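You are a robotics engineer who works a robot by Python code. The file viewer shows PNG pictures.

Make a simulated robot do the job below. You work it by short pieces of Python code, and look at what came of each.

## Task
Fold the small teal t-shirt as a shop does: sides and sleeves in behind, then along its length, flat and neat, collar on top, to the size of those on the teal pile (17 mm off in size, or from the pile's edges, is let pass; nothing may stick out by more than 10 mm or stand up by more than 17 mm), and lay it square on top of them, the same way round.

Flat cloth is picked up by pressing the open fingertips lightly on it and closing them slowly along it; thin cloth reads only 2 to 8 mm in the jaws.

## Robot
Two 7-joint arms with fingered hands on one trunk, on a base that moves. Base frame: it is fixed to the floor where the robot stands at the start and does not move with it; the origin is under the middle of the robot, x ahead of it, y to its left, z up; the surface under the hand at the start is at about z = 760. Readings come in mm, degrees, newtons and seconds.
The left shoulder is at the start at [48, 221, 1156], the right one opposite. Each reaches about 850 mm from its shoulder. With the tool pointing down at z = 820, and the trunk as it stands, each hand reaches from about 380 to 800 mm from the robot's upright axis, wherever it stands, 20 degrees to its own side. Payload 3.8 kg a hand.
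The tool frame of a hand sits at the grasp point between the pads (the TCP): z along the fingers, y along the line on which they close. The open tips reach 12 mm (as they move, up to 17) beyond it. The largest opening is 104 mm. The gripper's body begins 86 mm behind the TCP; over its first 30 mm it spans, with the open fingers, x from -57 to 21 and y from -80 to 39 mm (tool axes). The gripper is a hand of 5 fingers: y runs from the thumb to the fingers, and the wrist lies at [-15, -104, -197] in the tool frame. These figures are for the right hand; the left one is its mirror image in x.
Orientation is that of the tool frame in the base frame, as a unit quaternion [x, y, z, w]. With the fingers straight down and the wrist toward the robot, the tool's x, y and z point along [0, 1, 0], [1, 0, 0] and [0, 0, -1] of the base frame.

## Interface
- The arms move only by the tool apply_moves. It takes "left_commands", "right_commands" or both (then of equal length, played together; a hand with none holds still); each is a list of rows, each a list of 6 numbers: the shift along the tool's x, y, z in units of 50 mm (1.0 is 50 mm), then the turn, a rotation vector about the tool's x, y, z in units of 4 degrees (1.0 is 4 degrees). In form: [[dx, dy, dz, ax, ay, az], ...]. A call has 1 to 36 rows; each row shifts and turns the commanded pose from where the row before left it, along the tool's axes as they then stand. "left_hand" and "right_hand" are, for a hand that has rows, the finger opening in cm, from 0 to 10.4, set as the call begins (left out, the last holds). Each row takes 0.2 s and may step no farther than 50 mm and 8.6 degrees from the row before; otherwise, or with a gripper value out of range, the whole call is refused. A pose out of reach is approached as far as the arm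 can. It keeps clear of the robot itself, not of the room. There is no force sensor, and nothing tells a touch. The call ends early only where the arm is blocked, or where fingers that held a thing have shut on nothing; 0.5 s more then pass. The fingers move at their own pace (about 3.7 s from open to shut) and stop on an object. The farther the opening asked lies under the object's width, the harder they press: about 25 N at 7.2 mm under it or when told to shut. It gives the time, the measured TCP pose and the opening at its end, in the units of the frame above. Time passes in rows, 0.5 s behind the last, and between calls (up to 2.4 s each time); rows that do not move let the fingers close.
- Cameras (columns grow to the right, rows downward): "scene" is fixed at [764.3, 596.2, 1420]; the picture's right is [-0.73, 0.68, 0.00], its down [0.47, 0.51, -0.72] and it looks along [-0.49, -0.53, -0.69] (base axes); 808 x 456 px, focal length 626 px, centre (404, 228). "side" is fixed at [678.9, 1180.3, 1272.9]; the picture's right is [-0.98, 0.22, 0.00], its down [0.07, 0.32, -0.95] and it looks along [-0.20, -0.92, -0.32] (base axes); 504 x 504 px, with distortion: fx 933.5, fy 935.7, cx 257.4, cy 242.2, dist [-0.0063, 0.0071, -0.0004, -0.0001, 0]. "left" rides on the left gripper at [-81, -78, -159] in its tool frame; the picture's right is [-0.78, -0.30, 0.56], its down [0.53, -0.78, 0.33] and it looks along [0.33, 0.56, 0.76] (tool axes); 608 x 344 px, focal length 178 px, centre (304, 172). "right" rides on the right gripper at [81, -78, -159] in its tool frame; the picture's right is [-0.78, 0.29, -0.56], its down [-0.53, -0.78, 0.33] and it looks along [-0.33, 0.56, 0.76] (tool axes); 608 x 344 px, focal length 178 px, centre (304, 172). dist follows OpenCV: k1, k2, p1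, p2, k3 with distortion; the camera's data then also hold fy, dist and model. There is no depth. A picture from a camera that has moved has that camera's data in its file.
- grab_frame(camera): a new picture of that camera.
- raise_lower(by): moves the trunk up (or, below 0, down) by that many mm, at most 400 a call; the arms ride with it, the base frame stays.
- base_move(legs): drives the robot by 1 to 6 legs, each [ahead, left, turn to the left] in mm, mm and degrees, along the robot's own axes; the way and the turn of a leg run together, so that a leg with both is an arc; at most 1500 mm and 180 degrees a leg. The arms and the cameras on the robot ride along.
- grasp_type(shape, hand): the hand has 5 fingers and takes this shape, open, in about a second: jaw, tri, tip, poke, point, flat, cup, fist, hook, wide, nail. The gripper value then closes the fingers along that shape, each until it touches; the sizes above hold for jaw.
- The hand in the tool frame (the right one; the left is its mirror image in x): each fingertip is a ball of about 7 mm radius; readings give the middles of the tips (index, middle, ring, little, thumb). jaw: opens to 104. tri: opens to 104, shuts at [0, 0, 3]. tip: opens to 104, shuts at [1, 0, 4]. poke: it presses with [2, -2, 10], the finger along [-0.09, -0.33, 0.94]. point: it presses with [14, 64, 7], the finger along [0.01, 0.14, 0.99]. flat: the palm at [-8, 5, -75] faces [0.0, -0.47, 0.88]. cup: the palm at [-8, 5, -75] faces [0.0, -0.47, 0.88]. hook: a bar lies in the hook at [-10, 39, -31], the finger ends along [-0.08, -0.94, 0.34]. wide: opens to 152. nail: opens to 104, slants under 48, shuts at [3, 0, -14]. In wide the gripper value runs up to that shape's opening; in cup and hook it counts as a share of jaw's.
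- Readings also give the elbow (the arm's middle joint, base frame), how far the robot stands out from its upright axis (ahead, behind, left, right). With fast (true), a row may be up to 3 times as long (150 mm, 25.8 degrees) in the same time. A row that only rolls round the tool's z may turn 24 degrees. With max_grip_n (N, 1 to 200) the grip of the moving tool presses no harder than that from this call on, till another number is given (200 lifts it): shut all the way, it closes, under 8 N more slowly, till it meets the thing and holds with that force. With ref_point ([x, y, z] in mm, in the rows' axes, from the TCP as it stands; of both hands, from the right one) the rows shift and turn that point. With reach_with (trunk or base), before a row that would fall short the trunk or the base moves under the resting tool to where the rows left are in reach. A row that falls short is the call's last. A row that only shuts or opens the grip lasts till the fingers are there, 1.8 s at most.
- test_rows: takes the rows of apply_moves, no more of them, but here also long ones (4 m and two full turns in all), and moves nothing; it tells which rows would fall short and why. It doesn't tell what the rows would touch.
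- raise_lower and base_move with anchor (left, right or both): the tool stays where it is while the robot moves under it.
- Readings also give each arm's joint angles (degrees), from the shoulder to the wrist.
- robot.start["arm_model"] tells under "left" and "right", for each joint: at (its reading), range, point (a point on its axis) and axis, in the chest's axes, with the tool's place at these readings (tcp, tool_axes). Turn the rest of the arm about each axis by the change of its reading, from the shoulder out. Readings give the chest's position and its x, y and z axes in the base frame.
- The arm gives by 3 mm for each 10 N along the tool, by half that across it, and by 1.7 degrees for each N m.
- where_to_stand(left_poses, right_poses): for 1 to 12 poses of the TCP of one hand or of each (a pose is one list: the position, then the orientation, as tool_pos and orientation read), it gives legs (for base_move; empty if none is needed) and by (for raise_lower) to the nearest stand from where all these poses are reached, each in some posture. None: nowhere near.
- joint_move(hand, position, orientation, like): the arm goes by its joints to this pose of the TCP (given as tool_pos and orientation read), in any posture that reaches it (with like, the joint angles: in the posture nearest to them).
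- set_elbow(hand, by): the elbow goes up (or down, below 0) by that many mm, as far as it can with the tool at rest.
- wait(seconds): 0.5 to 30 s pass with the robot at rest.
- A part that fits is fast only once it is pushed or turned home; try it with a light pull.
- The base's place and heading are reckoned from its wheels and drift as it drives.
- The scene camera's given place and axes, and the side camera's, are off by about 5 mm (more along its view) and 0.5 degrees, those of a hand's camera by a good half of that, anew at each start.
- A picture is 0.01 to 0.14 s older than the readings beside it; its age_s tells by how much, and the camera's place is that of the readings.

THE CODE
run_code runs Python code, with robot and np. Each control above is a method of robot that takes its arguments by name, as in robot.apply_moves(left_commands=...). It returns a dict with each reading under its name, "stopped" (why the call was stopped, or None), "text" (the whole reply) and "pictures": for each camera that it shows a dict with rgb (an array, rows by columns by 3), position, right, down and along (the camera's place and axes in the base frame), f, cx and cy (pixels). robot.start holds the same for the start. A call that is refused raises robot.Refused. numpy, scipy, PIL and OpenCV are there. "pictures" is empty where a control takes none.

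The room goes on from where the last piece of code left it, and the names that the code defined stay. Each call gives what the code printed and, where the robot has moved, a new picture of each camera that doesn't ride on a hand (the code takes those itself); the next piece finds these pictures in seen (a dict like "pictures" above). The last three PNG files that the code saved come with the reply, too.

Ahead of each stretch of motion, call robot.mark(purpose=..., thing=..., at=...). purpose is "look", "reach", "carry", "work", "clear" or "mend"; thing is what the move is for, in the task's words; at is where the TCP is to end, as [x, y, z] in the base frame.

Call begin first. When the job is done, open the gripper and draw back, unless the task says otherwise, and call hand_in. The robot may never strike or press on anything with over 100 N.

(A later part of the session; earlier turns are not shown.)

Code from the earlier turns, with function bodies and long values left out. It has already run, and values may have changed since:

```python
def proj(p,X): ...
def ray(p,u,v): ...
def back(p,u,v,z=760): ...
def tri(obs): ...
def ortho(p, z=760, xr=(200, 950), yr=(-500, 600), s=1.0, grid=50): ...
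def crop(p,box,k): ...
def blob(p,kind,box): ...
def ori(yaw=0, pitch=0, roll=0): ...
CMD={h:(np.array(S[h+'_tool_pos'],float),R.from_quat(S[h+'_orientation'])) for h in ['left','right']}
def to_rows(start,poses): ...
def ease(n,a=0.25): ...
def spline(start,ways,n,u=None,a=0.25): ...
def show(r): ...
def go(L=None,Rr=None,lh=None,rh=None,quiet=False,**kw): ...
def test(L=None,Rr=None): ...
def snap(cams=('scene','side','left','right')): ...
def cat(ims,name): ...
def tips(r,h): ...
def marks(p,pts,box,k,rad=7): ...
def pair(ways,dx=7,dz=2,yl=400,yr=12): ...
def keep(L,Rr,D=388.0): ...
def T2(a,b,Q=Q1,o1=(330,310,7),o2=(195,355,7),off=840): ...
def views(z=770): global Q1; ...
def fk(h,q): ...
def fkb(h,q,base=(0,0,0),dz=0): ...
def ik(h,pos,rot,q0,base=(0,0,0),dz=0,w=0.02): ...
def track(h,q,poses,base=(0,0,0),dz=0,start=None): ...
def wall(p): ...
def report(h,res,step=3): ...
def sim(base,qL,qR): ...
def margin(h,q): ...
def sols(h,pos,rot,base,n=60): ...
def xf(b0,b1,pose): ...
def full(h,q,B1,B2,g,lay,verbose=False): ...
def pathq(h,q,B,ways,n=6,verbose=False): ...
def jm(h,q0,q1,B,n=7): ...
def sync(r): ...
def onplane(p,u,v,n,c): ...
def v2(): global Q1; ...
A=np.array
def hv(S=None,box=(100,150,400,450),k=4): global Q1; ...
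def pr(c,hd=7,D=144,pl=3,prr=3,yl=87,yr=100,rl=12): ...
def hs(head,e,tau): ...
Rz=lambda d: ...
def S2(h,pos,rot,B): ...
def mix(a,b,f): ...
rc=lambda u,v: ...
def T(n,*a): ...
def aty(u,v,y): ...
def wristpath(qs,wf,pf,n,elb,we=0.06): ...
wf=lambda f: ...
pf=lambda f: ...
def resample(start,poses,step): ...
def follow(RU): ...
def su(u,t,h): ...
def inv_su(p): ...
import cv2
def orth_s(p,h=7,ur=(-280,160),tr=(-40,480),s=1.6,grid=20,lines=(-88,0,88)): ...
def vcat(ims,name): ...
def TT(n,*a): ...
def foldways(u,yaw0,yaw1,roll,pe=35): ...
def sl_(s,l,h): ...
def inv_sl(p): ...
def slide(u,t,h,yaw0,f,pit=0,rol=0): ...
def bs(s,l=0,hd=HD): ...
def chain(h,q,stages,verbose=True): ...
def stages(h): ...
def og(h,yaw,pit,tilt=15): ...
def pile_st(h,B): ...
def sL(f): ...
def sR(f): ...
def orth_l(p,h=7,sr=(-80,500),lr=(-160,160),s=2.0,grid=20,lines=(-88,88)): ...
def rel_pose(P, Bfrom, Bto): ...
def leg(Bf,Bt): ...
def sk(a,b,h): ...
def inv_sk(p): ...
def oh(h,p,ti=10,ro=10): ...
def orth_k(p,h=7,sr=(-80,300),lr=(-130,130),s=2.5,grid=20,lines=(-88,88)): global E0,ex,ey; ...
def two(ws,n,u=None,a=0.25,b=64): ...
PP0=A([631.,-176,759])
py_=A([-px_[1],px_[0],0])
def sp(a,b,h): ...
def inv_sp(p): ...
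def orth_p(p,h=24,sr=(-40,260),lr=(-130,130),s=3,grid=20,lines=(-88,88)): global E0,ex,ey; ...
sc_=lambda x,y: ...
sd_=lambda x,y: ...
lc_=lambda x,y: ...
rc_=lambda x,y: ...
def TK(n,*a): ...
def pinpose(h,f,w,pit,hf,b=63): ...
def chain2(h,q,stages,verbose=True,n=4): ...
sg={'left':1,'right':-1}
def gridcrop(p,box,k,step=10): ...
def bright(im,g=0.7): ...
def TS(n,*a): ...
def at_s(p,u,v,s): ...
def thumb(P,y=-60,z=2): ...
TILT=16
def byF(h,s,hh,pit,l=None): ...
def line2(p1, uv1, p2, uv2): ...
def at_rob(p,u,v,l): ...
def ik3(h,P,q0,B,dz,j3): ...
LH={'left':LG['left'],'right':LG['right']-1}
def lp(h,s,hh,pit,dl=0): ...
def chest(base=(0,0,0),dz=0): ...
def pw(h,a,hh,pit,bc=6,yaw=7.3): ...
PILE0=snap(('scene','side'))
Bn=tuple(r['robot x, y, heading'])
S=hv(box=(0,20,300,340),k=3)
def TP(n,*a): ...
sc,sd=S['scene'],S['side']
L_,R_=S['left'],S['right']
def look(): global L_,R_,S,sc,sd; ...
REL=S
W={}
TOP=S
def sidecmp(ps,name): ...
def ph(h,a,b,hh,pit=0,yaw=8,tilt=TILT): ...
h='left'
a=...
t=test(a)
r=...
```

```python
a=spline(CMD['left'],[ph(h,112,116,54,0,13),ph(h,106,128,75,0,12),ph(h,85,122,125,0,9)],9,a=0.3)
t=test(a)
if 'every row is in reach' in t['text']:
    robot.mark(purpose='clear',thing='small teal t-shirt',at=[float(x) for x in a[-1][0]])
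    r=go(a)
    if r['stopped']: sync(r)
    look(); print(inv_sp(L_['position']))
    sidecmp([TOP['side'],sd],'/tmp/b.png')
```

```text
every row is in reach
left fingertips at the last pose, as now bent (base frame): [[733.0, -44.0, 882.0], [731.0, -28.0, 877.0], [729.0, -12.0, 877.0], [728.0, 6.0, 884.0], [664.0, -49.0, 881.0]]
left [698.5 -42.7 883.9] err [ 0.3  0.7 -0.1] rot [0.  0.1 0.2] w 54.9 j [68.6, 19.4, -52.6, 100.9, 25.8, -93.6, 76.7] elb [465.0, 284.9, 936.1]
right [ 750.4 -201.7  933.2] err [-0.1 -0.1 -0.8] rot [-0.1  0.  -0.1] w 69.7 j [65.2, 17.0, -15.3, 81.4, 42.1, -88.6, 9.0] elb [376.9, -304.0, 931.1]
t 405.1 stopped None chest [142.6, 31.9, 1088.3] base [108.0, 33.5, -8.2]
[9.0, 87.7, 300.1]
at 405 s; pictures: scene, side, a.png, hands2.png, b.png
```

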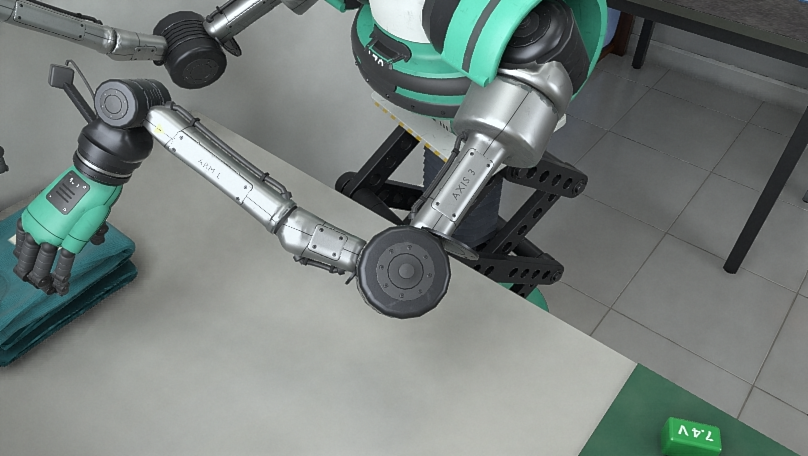

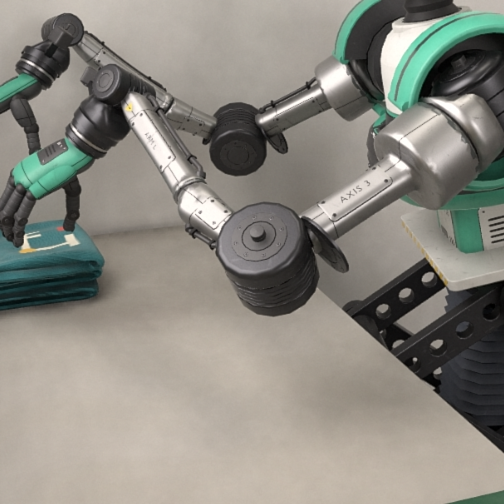

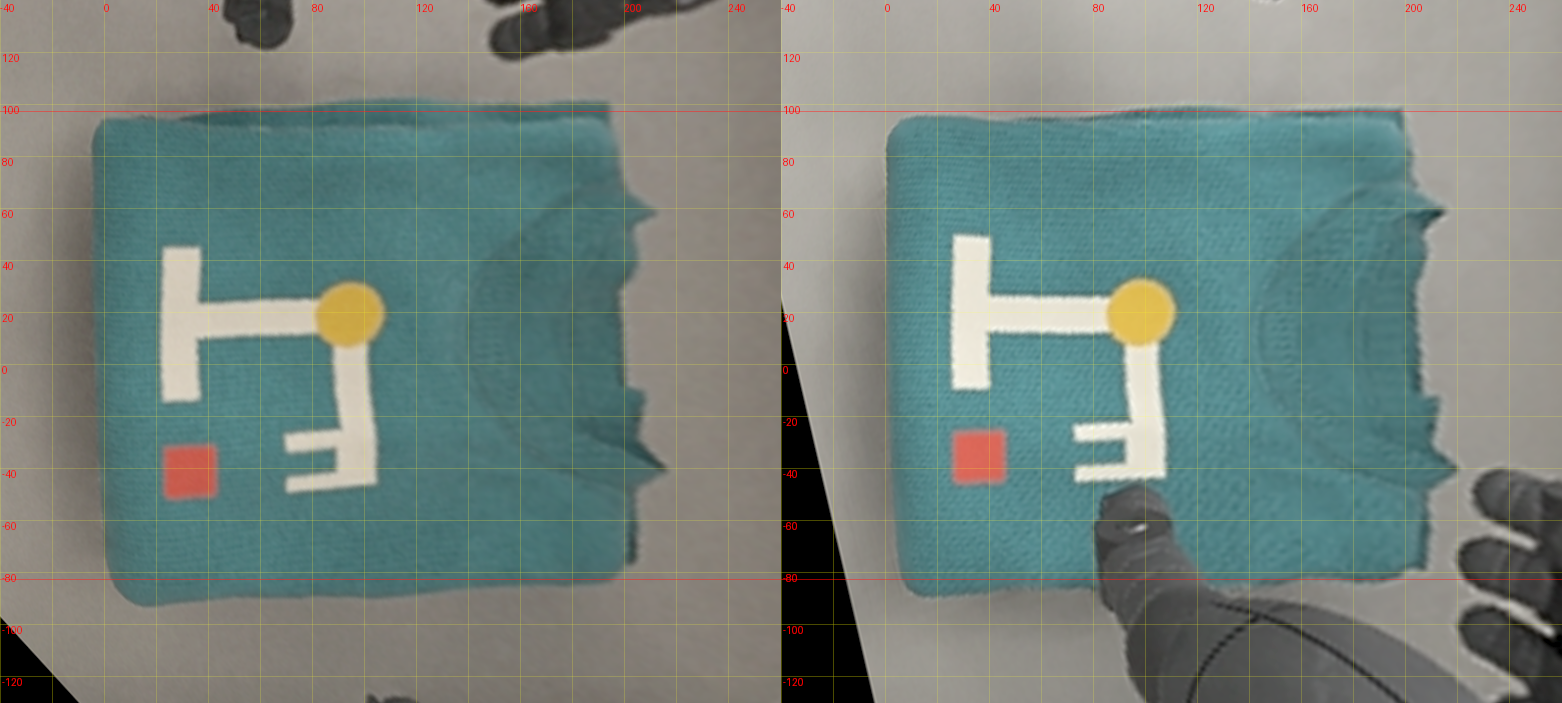

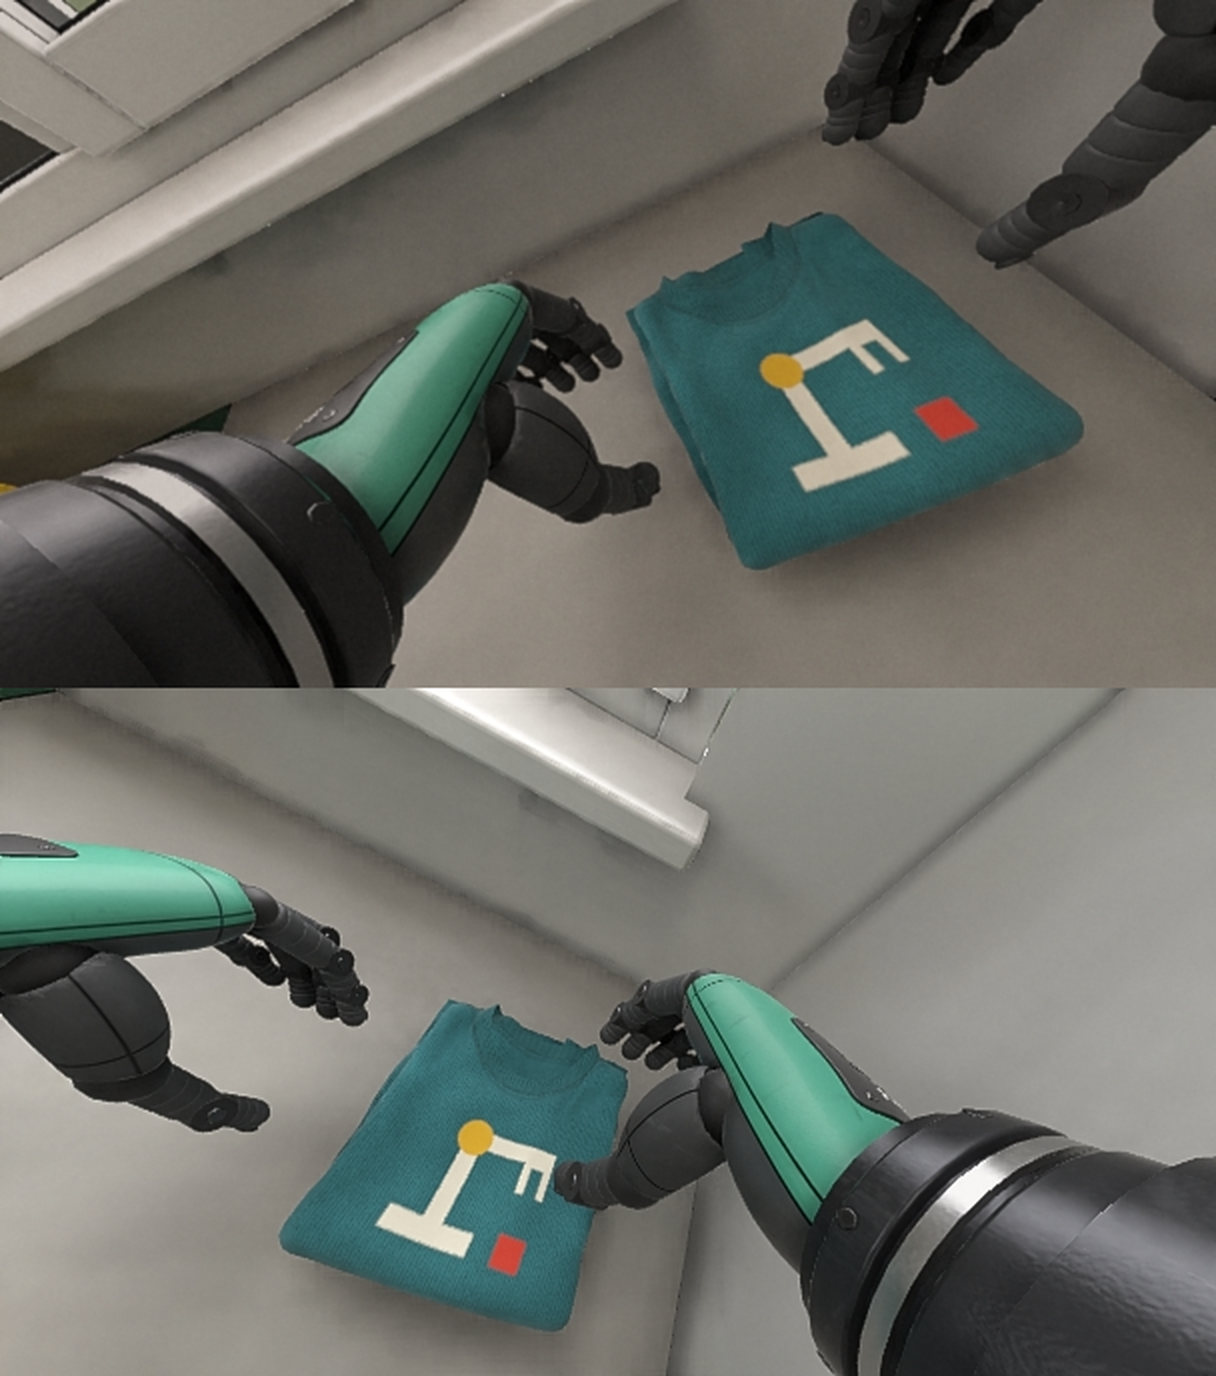

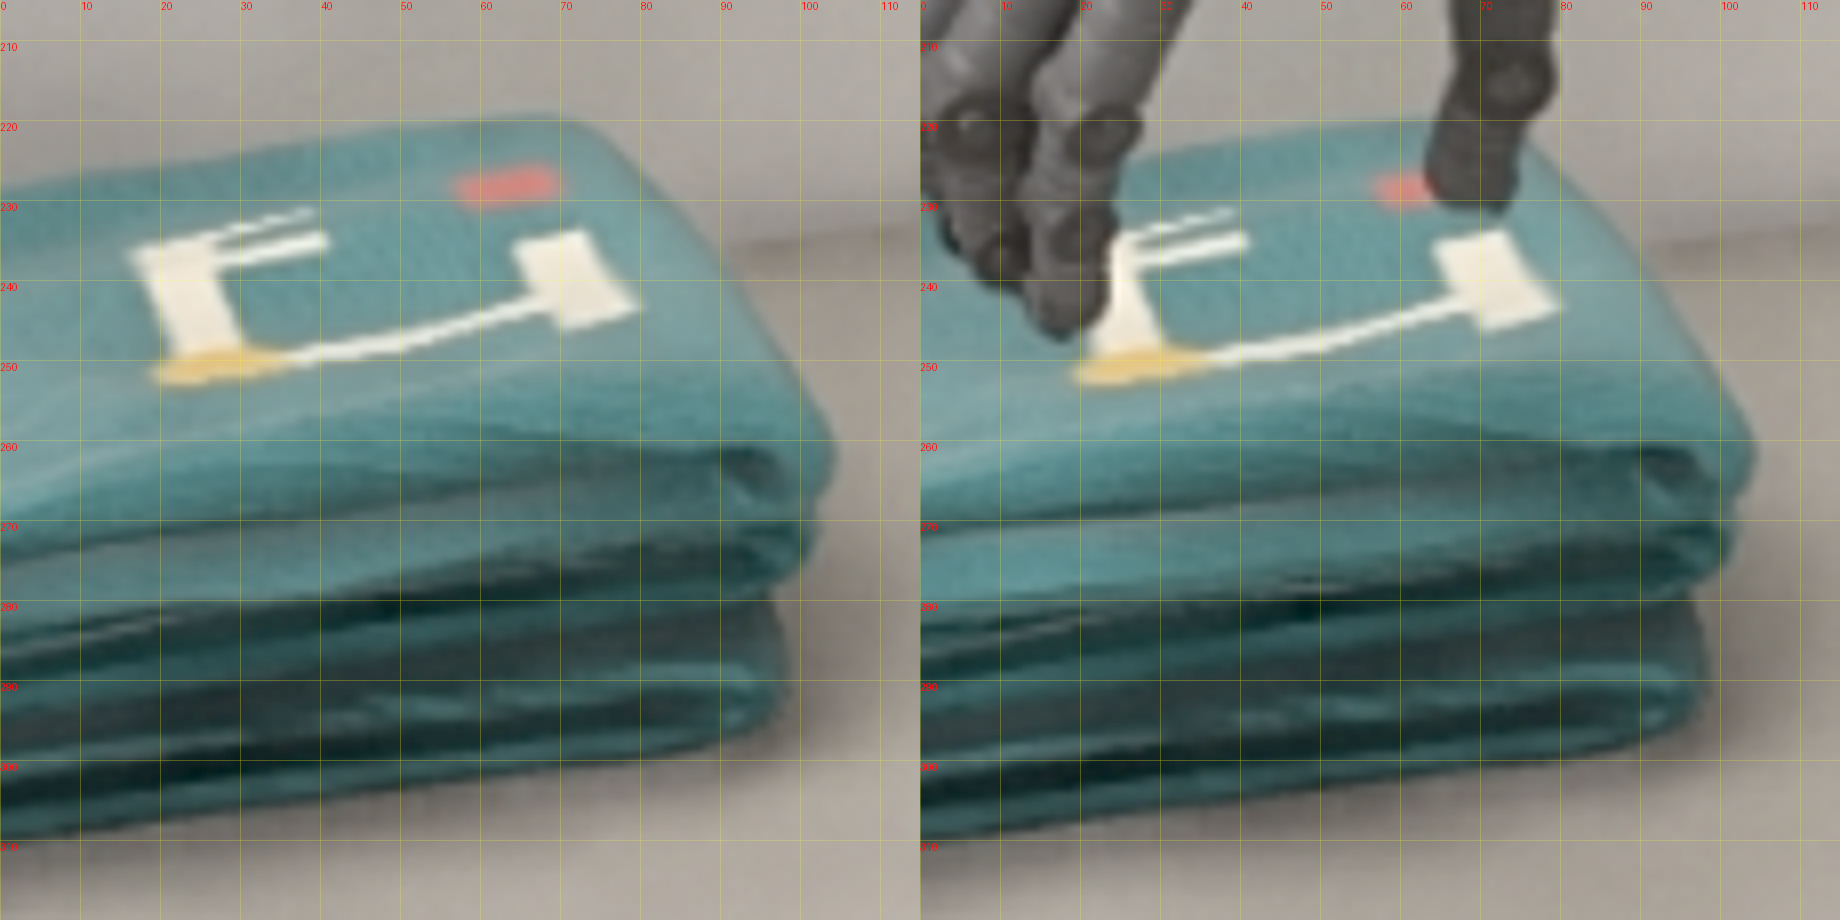

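```python
A1=S
def blobs(p):
    im=p['rgb'].astype(float); Rr,G,B=im[...,0],im[...,1],im[...,2]; out={}
    for n,m in [('yellow',(Rr>1.15*G)&(G>2.0*B)&(Rr>70)),('red',(Rr>2.2*G)&(Rr>2.2*B)&(Rr>70))]:
        k,lab,st,cen=cv2.connectedComponentsWithStats(m.astype('u1'))
        c=proj(p,sp(97,20,60) if n=='yellow' else sp(33,-38,66))
        idx=[i for i in range(1,k) if st[i,4]>15 and np.linalg.norm(cen[i]-c)<25]
        if idx: i=max(idx,key=lambda i:st[i,4]); out[n]=cen[i]+0.5
    return out
views=[TOP['left'],TOP['right'],A1['left'],REL['left'],REL['right']]
bl=[blobs(p) for p in views]
for n in ['yellow','red']:
    TP(n,*[(p,*b[n]) for p,b in zip(views,bl) if n in b])
    TP(n+' L only',*[(p,*b[n]) for p,b in zip(views[0:1]+views[2:4],bl[0:1]+bl[2:4]) if n in b])
TP('yellow fixed',(TOP['scene'],39,258.5),(TOP['side'],27,251),(TOP['left'],*bl[0]['yellow']),(TOP['right'],*bl[1]['yellow']))
TP('red fixed',(TOP['side'],63.5,228.3),(TOP['left'],*bl[0]['red']),(TOP['right'],*bl[1]['red']))
L0,R0_=TOP['left'],TOP['right']
for n,l,rr,sdp in [('base NL',(417,276.5),(187.5,269),(80,243.3)),('base NR',(463.5,258.7),(232,285.5),(73,233.7)),('base FL',(409.3,263.7),(195.3,257.5),(70.5,246.3)),('grip corner',(439,192),(278.3,234.5),(16,236.5))]:
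    TP(n,(L0,*l),(R0_,*rr)); TP('   +side',(L0,*l),(R0_,*rr),(TOP['side'],*sdp))
for n,l,rr in [('tipL',(343.5,168),(248.5,158)),('tipR',(392.5,143),(298.5,178.7)),('hemL',(326.5,184),(224.5,156)),('hemR',(416,139),(313.5,192)),('flapR',(379.3,153),(283.3,175.7))]:
    TP(n,(L0,*l),(R0_,*rr))
TP('table corner',(L0,419,92),(REL['left'],425,24)) if False else None
# heights along the side camera's rays, with b known from above
def at_b(p,u,v,b):
    d=ray(p,u,v); c=A(p['position']); t=(b-(c-PP0)@py_)/(d@py_); return inv_sp(c+d*t)
print('pile yellow',at_b(PILE0['side'],26,267.5,17),'red',at_b(PILE0['side'],63,249,-38),'mine',at_b(sd,27,251,19),at_b(sd,63.5,228.3,-39))
print('pile foot',at_b(sd,20,307.5,90),at_b(sd,80,299.5,88))
print('right ridge',[at_b(TOP['side'],u,v,-75) for u,v in [(0,228),(30,224),(50,221),(68,219)]],'pile',[at_b(PILE0['side'],u,v,-75) for u,v in [(0,246),(30,241.5),(50,239.5),(72,237)]])
```

```text
yellow [94.6, 19.6, 57.1] [[-0.7, -1.1], [-1.0, 1.5], [-0.9, -0.6], [-1.2, -3.0], [-1.5, 3.8]]
yellow L only [92.9, 19.7, 58.2] [[0.0, -0.2], [-0.3, 0.2], [0.5, 0.1]]
red [32.8, -34.6, 68.2] [[-0.9, -1.3], [-0.9, 2.4], [-1.3, -1.0]]
red L only [31.3, -32.9, 71.8] [[0.2, 0.0], [-0.2, -0.0]]
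yellow fixed [97.7, 18.6, 61.1] [[1.9, 0.3], [3.7, 0.2], [-1.0, -4.0], [0.7, -0.8]]
red fixed [35.8, -33.7, 72.8] [[3.3, 0.1], [-2.0, -4.2], [-0.2, -0.4]]
base NL [24.0, 47.5, 68.4] [[-1.2, -2.3], [-1.4, 2.1]]
   +side [26.1, 47.1, 73.8] [[-1.2, -4.4], [-0.9, 0.2], [2.8, -0.0]]
base NR [24.0, -9.8, 65.9] [[-1.4, -1.9], [-1.0, 1.9]]
   +side [26.2, -9.3, 70.8] [[-1.7, -4.2], [-0.4, -0.2], [2.9, 0.0]]
base FL [38.2, 47.1, 65.8] [[-0.9, -1.7], [-1.1, 1.6]]
   +side [40.0, 46.7, 70.6] [[-1.0, -3.7], [-0.5, -0.1], [2.8, 0.1]]
grip corner [104.9, -42.7, 60.8] [[-0.6, -1.0], [-0.5, 1.0]]
   +side [106.5, -42.4, 64.1] [[-1.0, -2.7], [0.2, -0.5], [3.2, 0.8]]
tipL [211.2, 59.6, 60.1] [[-0.4, -0.9], [-0.5, 0.9]]
tipR [219.3, -41.9, 54.3] [[-0.4, -0.9], [-0.4, 0.8]]
hemL [201.9, 101.1, 47.7] [[-0.3, -0.7], [-0.4, 0.7]]
hemR [207.1, -79.3, 52.2] [[-0.4, -0.8], [-0.4, 0.8]]
flapR [213.0, -12.4, 51.7] [[-0.3, -0.8], [-0.4, 0.7]]
pile yellow [106.1, 17.0, 36.3] red [43.0, -38.0, 39.2] mine [102.8, 19.0, 62.1] [39.9, -39.0, 71.9]
pile foot [126.1, 90.0, 4.8] [41.8, 88.0, 4.0]
right ridge [[130.6, -75.0, 71.7], [85.4, -75.0, 73.1], [54.7, -75.0, 74.5], [26.7, -75.0, 74.7]] pile [[133.1, -75.0, 42.9], [87.6, -75.0, 44.8], [56.8, -75.0, 44.4], [22.4, -75.0, 44.5]]
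at 405 s; pictures: none, as the robot has not moved
```

```python
h='left'
def palm(a,b,hh,pit=28,yaw=-82,roll=0):
    o=ori(yaw,pit,roll); return (sp(a,b,hh)-o.apply([8,5,-75]),o)
ways=[palm(70,95,165,16,-35),palm(26,42,110,30),palm(24,40,52,30)]
chain2(h,A(r[h+'_joint angles']),[(str(i),Bn,-70,[w]) for i,w in enumerate(ways)])
t=test(spline(CMD[h],ways,22))
if 'every row is in reach' in t['text']:
    robot.mark(purpose='reach',thing='small teal t-shirt',at=[float(x) for x in ways[1][0]])
    r=robot.grasp_type(shape='flat',hand='left'); show(r); print(r['left_fingertips'])
    n_=A([0,-0.47,0.88]); u_=A([0,0.88,0.47])
    print([(round(x[0]),round(A(x)@u_),round(A(x)@n_,1)) for x in r['left_fingertips']])
    S=snap()
    cat([crop(S['side'],(0,90,160,280),5),crop(S['right'],(0,40,230,260),4)],'/tmp/a.png')
```

```text
0        [ 69  27 -63 103  28 -64  42] m 26 e 0.0 wall 684 elb [463 313 940] wr [ 577   13 1011]
  1        [ 62  22 -62  85  90 -36 -41] m 41 e 0.0 wall 694 elb [448 294 909] wr [636  25 920]
  2        [ 57  19 -61  78  93 -34 -53] m 42 e 0.0 wall 682 elb [432 281 887] wr [634  22 862]
every row is in reach
left fingertips at the last pose, as now bent (base frame): [[645.0, -199.0, 757.0], [661.0, -197.0, 757.0], [677.0, -193.0, 761.0], [691.0, -186.0, 772.0], [642.0, -138.0, 723.0]]
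left [698.3 -42.8 883.7] err [ 0.1  0.6 -0.3] rot [0.  0.1 0.2] w 96.0 j [68.6, 19.4, -52.6, 100.9, 25.7, -93.6, 76.7] elb [465.0, 284.9, 936.1]
right [ 750.4 -201.7  933.2] err [-0.1 -0.1 -0.8] rot [-0.1  0.  -0.1] w 69.7 j [65.2, 17.0, -15.3, 81.4, 42.1, -88.6, 9.0] elb [376.9, -304.0, 931.1]
t 406.0 stopped None chest [142.6, 31.9, 1088.3] base [108.0, 33.5, -8.2]
[[-10.8, 92.0, -18.8], [10.2, 103.5, -17.5], [32.4, 90.6, -15.8], [54.5, 72.6, -32.0], [-46.5, 54.5, -46.4]]
[(-11, 72, np.float64(-59.8)), (10, 83, np.float64(-64.0)), (32, 72, np.float64(-56.5)), (54, 49, np.float64(-62.3)), (-46, 26, np.float64(-66.4))]
at 406 s; pictures: scene, side, a.png
```

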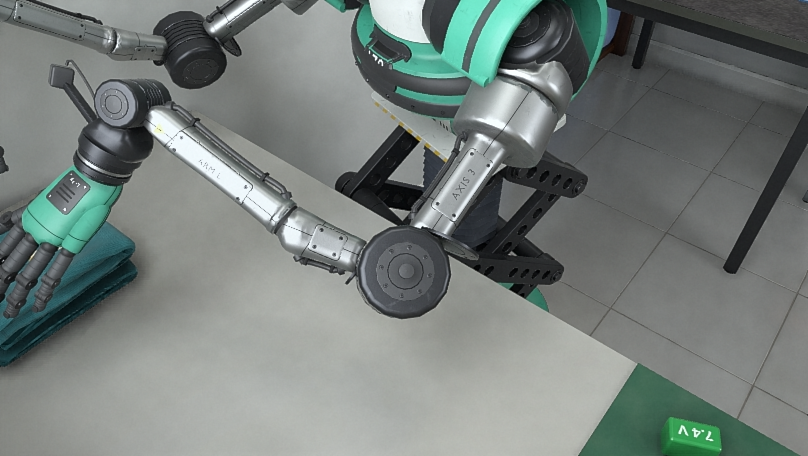

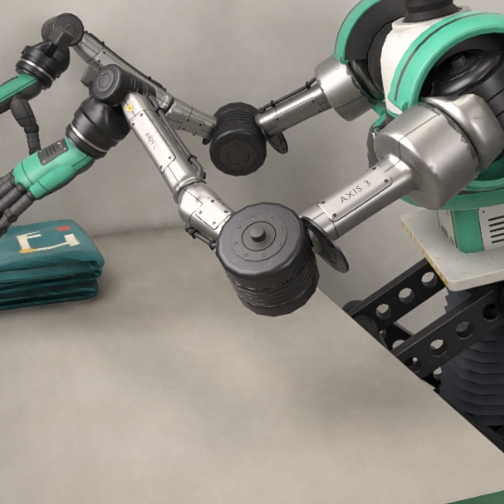

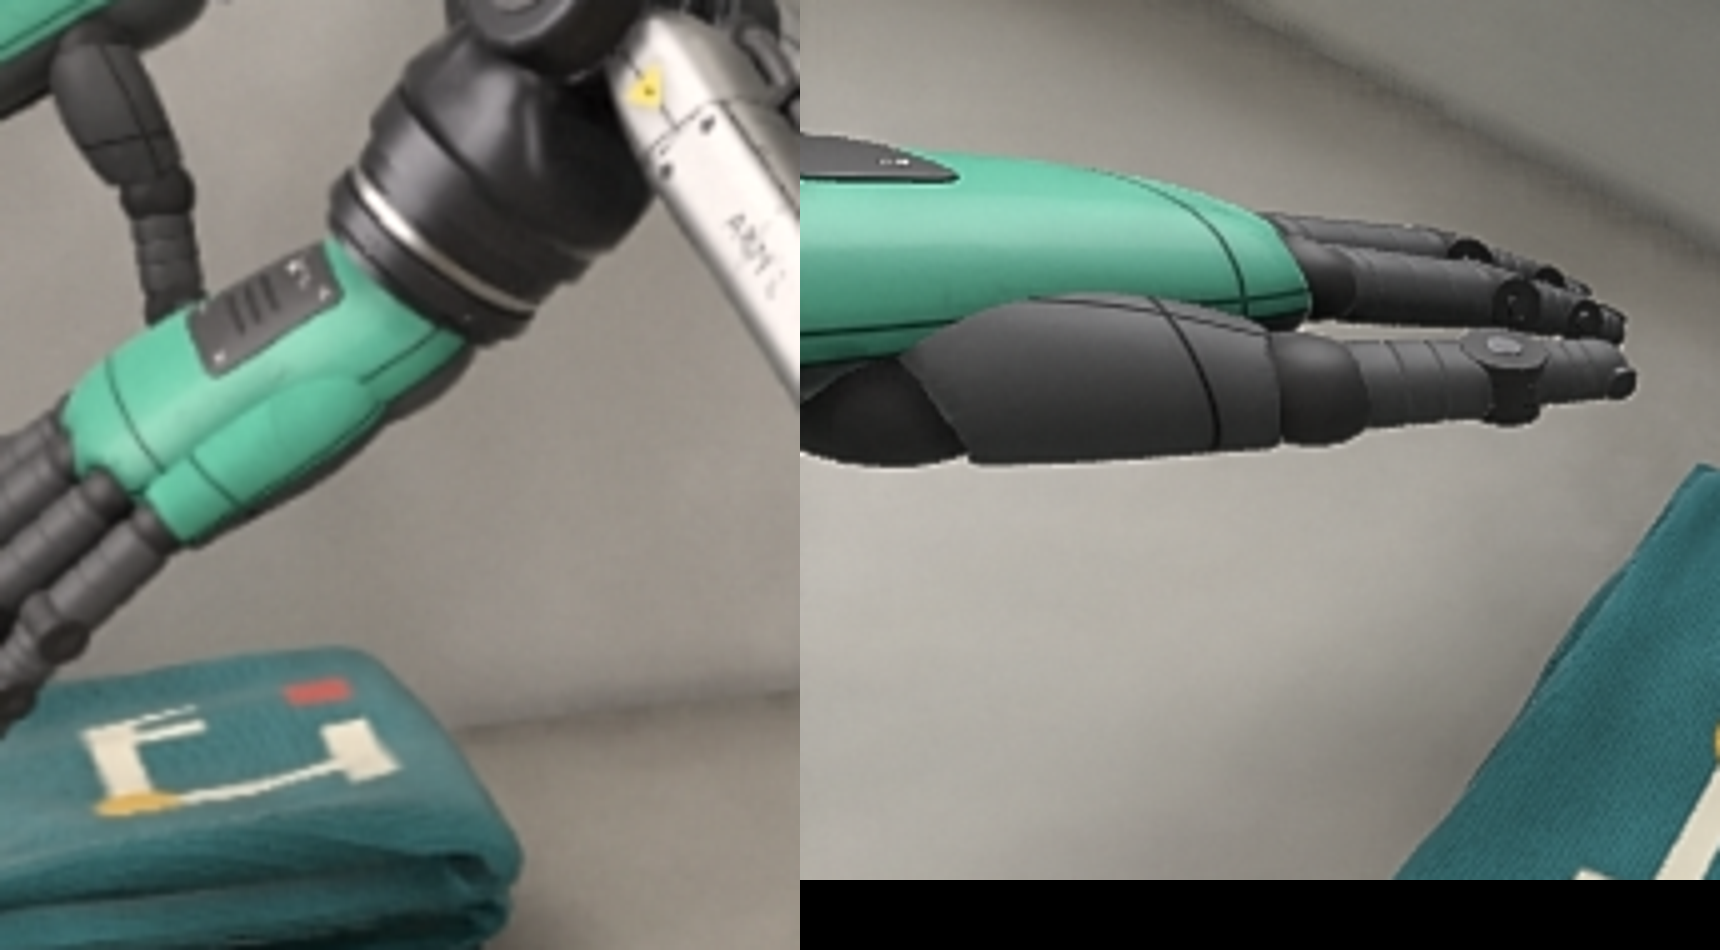

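```python
P=CMD['left']; p=S['right']
def in_tool(p,u,v,x):
    d=P[1].inv().apply(ray(p,u,v)); c=P[1].inv().apply(A(p['position'])-P[0]); X=c+d*(x-c[0])/d[0]; return (round(X@u_),round(X@n_))
print('thenar',[in_tool(p,u,v,x) for u,v,x in [(20,156,-12),(45,155,-20),(110,151,-30),(180,145,-40)]])
PIT=31
def lowest(Pz): return min(inv_sp(Pz[0]+Pz[1].apply(x))[2] for x in r['left_fingertips'])-7
ways=[palm(72,98,178,16,-32),palm(36,45,135,PIT-2,-78),palm(33,39,100,PIT),palm(33,39,64,PIT)]
a=spline(CMD['left'],ways[:3],17,a=0.25); b=spline(a[-1],ways[3:],6,a=0.4)
print([round(lowest(x)) for x in a+b]); print([inv_sp(b[-1][0]+b[-1][1].apply(x)) for x in r['left_fingertips']])
rt=[x for x in tips(r,'right')]
print('gap to right hand',min(np.linalg.norm(x[0]+x[1].apply(f)-q) for x in a+b for f in r['left_fingertips']+[[-81,-78,-159],[-30,0,-100]] for q in rt))
t=test(a+b)
```

```text
thenar [(-72, -62), (-66, -63), (-41, -60), (9, -53)]
[125, 127, 130, 133, 136, 137, 137, 135, 134, 132, 130, 127, 122, 116, 102, 90, 86, 84, 77, 68, 60, 53, 50]
[[14.2, -64.5, 60.6], [35.2, -75.0, 65.4], [57.4, -64.9, 57.3], [79.5, -41.1, 62.0], [-21.5, -18.2, 65.0]]
gap to right hand 28.668234184239125
every row is in reach
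left fingertips at the last pose, as now bent (base frame): [[654.0, -237.0, 820.0], [678.0, -245.0, 824.0], [697.0, -231.0, 817.0], [715.0, -205.0, 821.0], [613.0, -196.0, 823.0]]
at 406 s; pictures: scene, side
```

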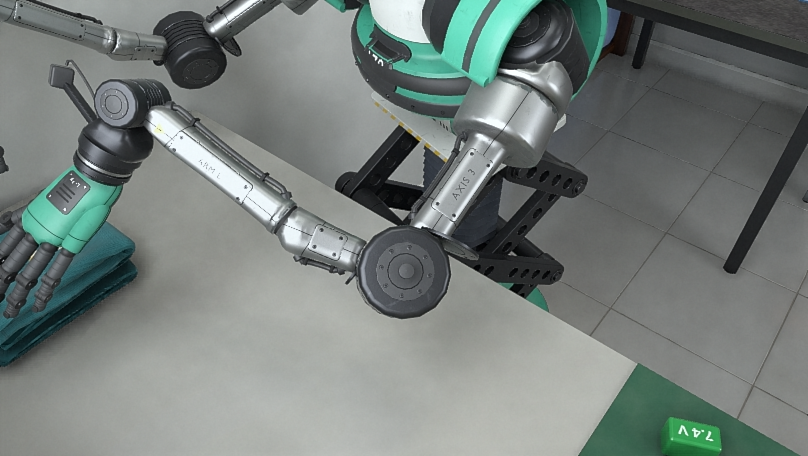

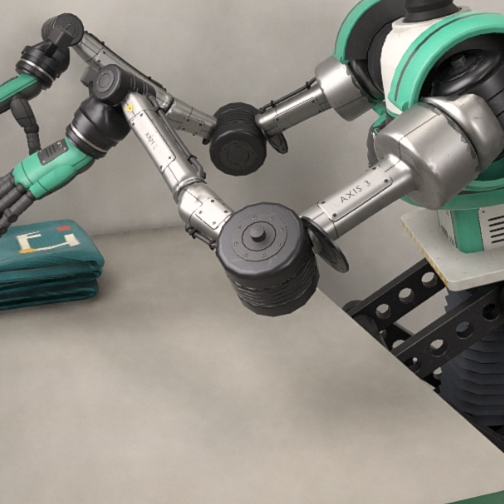

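```python
PIT=32.5
ways=[palm(72,98,168,16,-32),palm(36,45,122,PIT-2,-78),palm(33,39,96,PIT),palm(33,39,60,PIT)]
a=spline(CMD['left'],ways[:3],17,a=0.25); b=spline(a[-1],ways[3:],6,a=0.4); Lp_=a+b+[b[-1]]*2
Rw=spline(CMD['right'],[pw('right',112,220,4,28,7.8)],8); Rw=Rw+[Rw[-1]]*(len(Lp_)-8)
chain2('right',A(r['right_joint angles']),[('up',Bn,-70,[Rw[-1]])])
print([round(lowest(x)) for x in Lp_])
t=test(Lp_,Rw)
if 'every row is in reach' in t['text']:
    robot.mark(purpose='work',thing='small teal t-shirt',at=[float(x) for x in b[-1][0]])
    r=go(Lp_,Rw)
    if r['stopped']: sync(r)
    print([inv_sp(x) for x in tips(r,'left')])
    look()
```

```text
up       [ 69  16 -15  84  43 -92  11] m 23 e 0.0 wall 98 elb [ 389 -308  946] wr [ 640 -282 1157]
[124, 125, 126, 127, 128, 128, 127, 125, 123, 122, 120, 117, 114, 108, 99, 88, 85, 82, 76, 67, 59, 52, 49, 49, 49]
every row is in reach
left fingertips at the last pose, as now bent (base frame): [[654.0, -238.0, 819.0], [677.0, -246.0, 823.0], [697.0, -232.0, 816.0], [715.0, -206.0, 819.0], [613.0, -196.0, 821.0]]
right fingertips at the last pose, as now bent (base frame): [[788.0, -186.0, 980.0], [791.0, -202.0, 975.0], [794.0, -219.0, 974.0], [796.0, -236.0, 983.0], [705.0, -203.0, 973.0]]
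left [ 656.  -168.9  755.1] err [0.6 0.7 2. ] rot [0.1 0.3 0.4] w 96.0 j [62.6, 19.5, -67.2, 74.5, 105.5, -29.6, -58.4] elb [444.9, 284.9, 906.0]
right [ 746.6 -198.5  978.7] err [-0.4 -0.4 -0.3] rot [ 0.1  0.2 -0.1] w 69.7 j [69.0, 16.8, -14.6, 82.8, 42.7, -91.7, 10.8] elb [385.9, -304.0, 948.0]
t 411.2 stopped None chest [141.8, 32.2, 1088.8] base [108.0, 33.5, -8.2]
[[15.3, -65.1, 68.1], [36.1, -75.4, 68.3], [59.4, -65.9, 68.5], [81.3, -41.1, 67.1], [-14.5, -19.8, 66.6]]
at 411 s; pictures: scene, side, b.png, a.png, hands2.png
```

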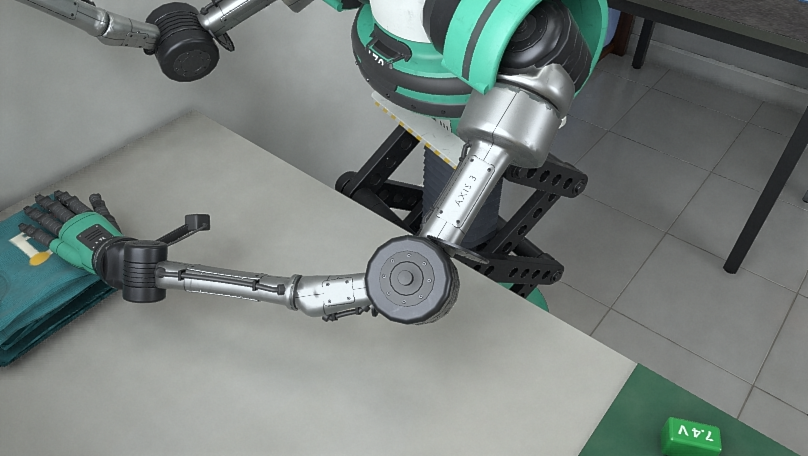

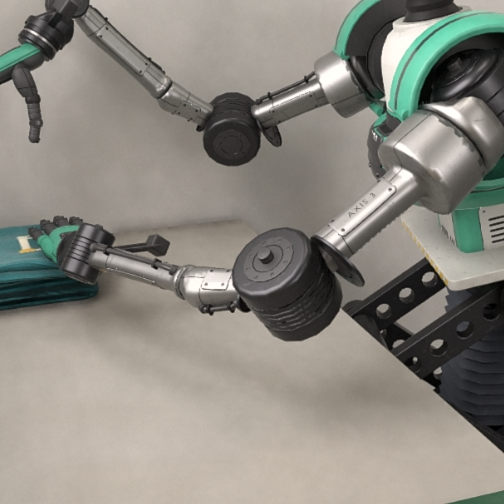

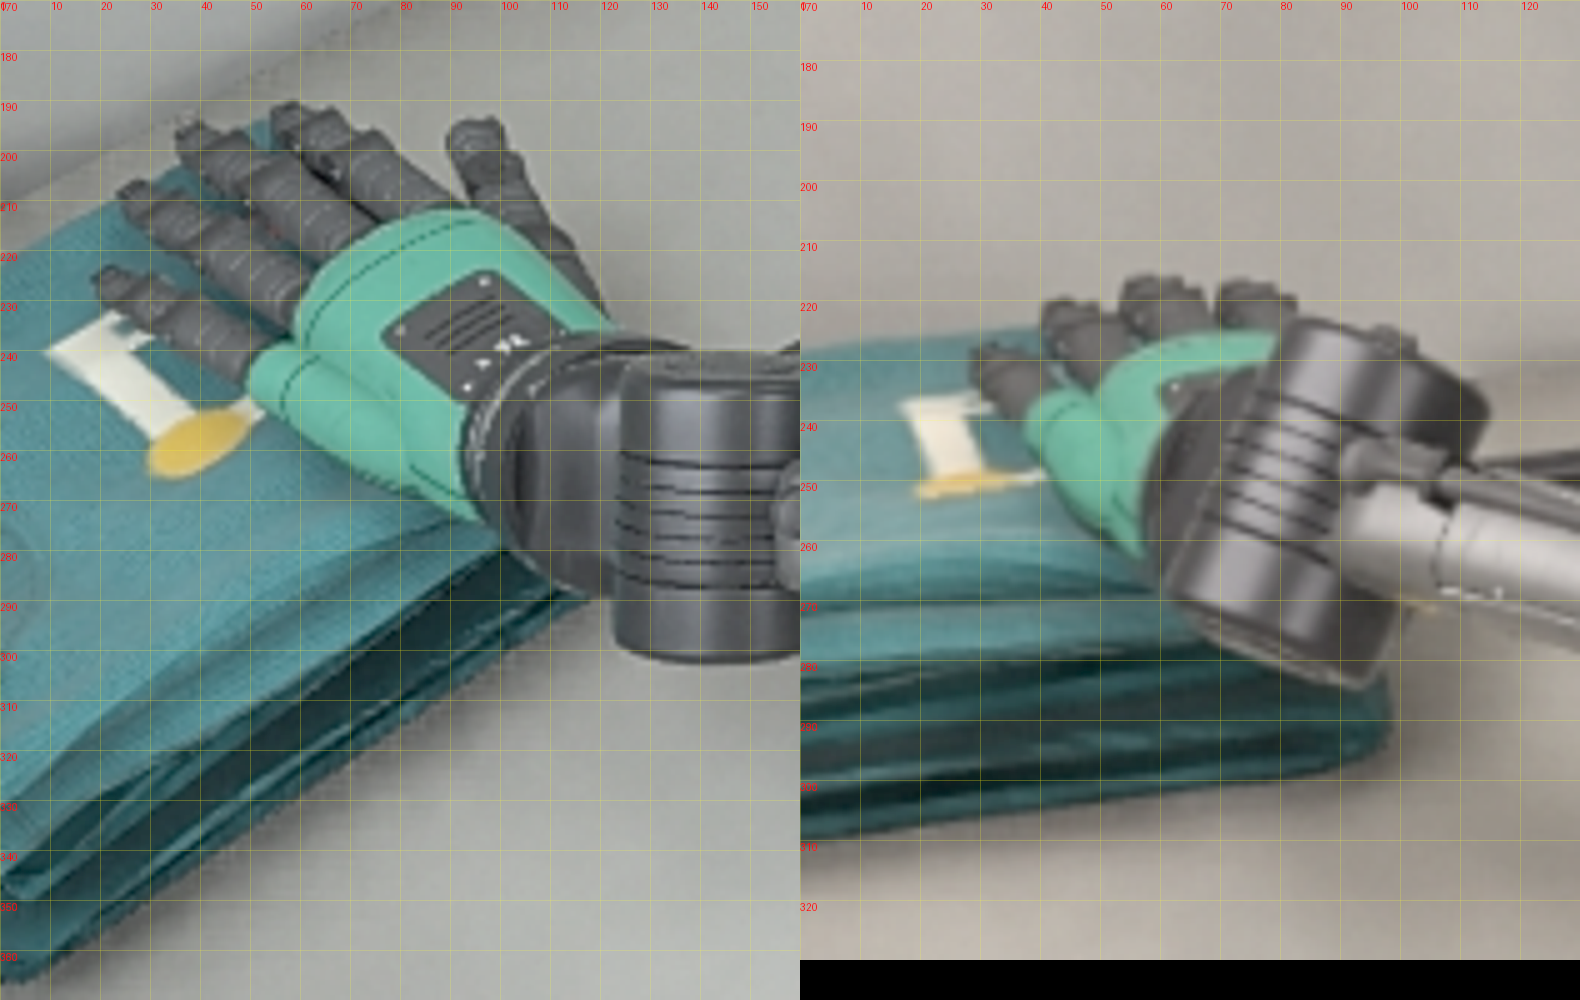

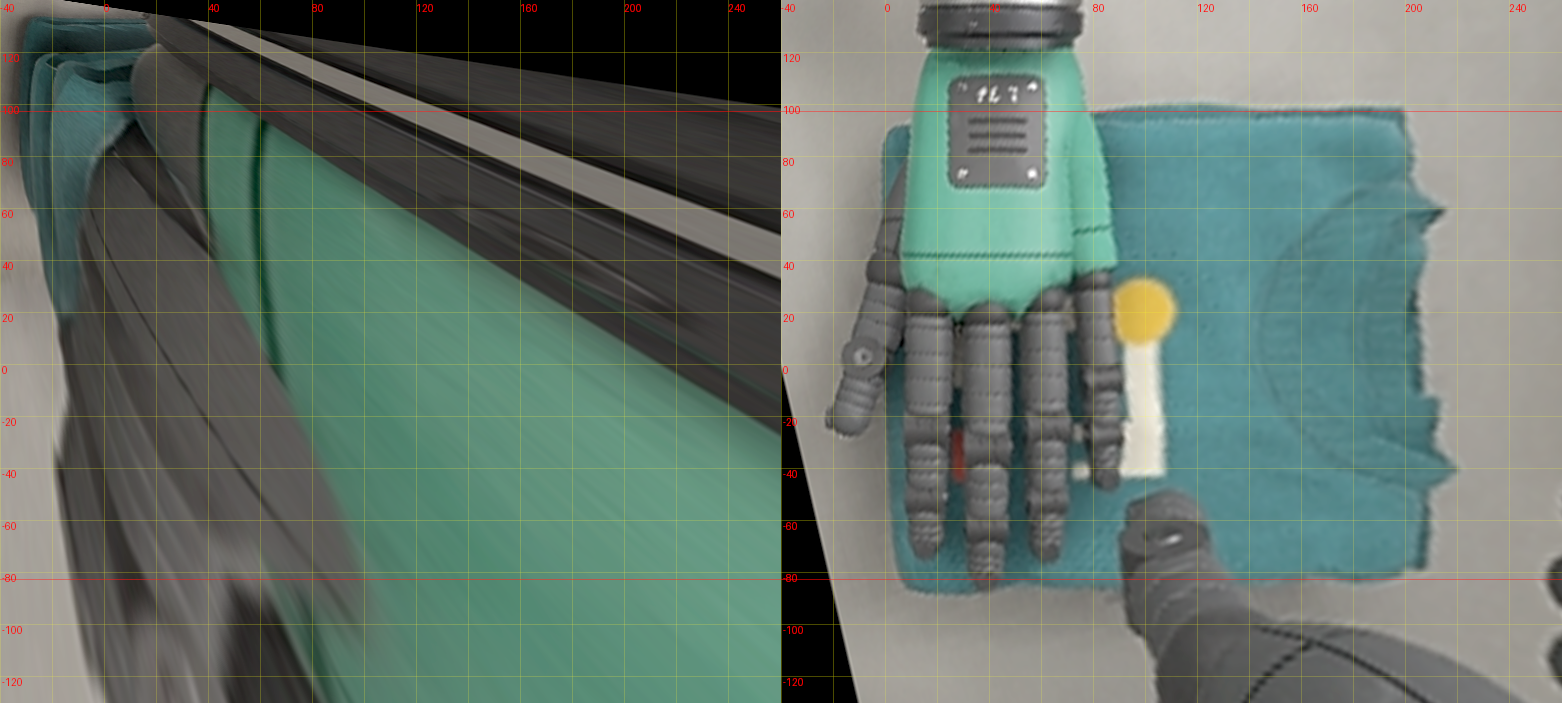

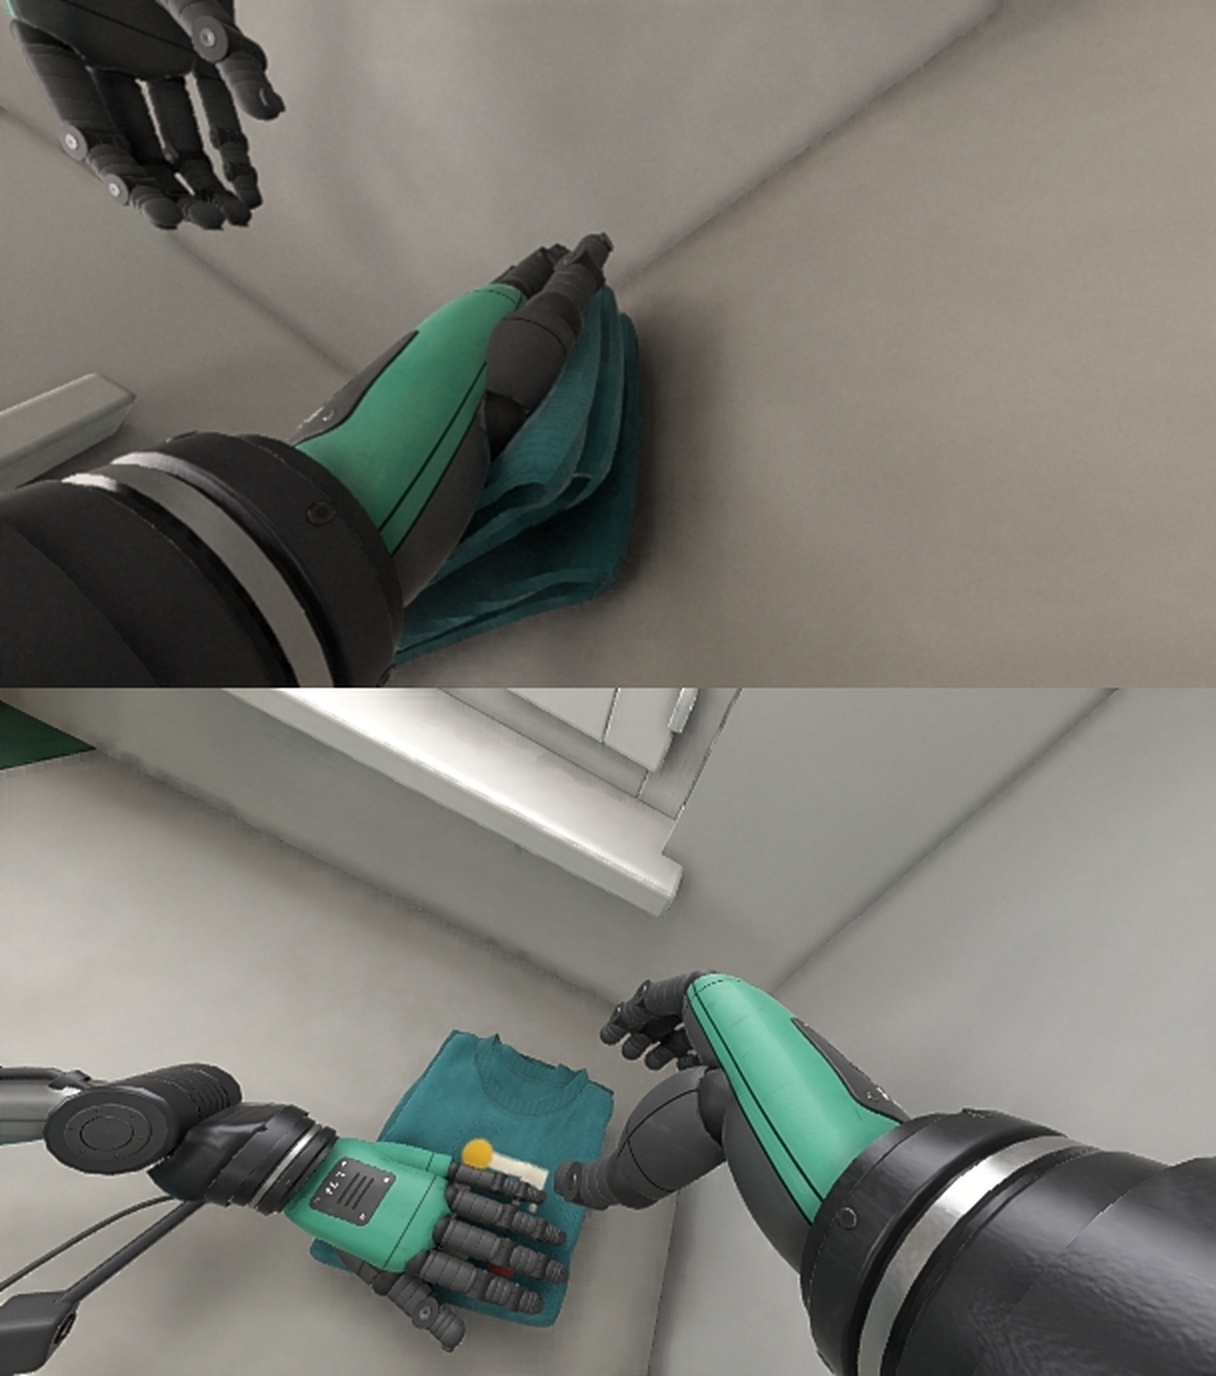

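```python
print(r['left_fingertips'])
b=spline(CMD['left'],[palm(33,39,56,30)],3,a=0.4)
robot.mark(purpose='work',thing='small teal t-shirt',at=[float(x) for x in b[-1][0]])
r=go(b+[b[-1]]*2); print([inv_sp(x) for x in tips(r,'left')])
PR=snap()
if not r['stopped']:
    c=spline(CMD['left'],[palm(34,39,82,31.5),palm(75,42,102,32)],8,a=0.35)
    r=go(c)
if r['stopped']: sync(r)
look()
cat([bright(crop(PR['left'],(180,100,340,340),4),0.6),bright(crop(S['left'],(180,100,400,344),4),0.6)],'/tmp/a.png')
sidecmp([A1['side'],sd],'/tmp/b.png')
```

```text
[[-11.3, 96.4, -24.1], [9.5, 105.4, -18.8], [32.8, 97.7, -24.0], [54.9, 76.2, -36.1], [-40.8, 57.1, -47.1]]
left [ 655.4 -166.   750.4] err [0.5 0.7 2.9] rot [-0.1  0.1  0. ] w 0.0 j [64.1, 19.7, -68.9, 74.4, 103.6, -30.2, -55.6] elb [448.0, 285.0, 911.0]
right [ 746.4 -198.4  979. ] err [-0.6 -0.3  0. ] rot [ 0.   0.1 -0.1] w 69.7 j [69.0, 16.8, -14.6, 82.8, 42.7, -91.7, 10.8] elb [385.9, -304.0, 948.0]
t 412.6 stopped None chest [141.5, 32.3, 1088.8] base [108.0, 33.5, -8.2]
[[13.6, -64.1, 61.6], [35.3, -75.2, 60.5], [58.6, -66.0, 61.1], [80.7, -41.3, 60.7], [-15.0, -18.5, 60.7]]
left [ 696.2 -159.7  794.7] err [-0.2  0.5 -0. ] rot [ 0.4 -0.1  0. ] w 0.0 j [68.0, 17.9, -64.4, 68.7, 107.7, -36.1, -59.0] elb [461.0, 274.9, 929.1]
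right [ 746.9 -198.6  978.7] err [-0.1 -0.5 -0.3] rot [ 0.1  0.2 -0.1] w 69.7 j [69.0, 16.8, -14.6, 82.7, 42.7, -91.7, 10.7] elb [385.9, -304.0, 948.0]
t 414.9 stopped None chest [141.8, 32.1, 1089.2] base [108.0, 33.6, -8.2]
at 415 s; pictures: scene, side, hands2.png, a.png, b.png
```

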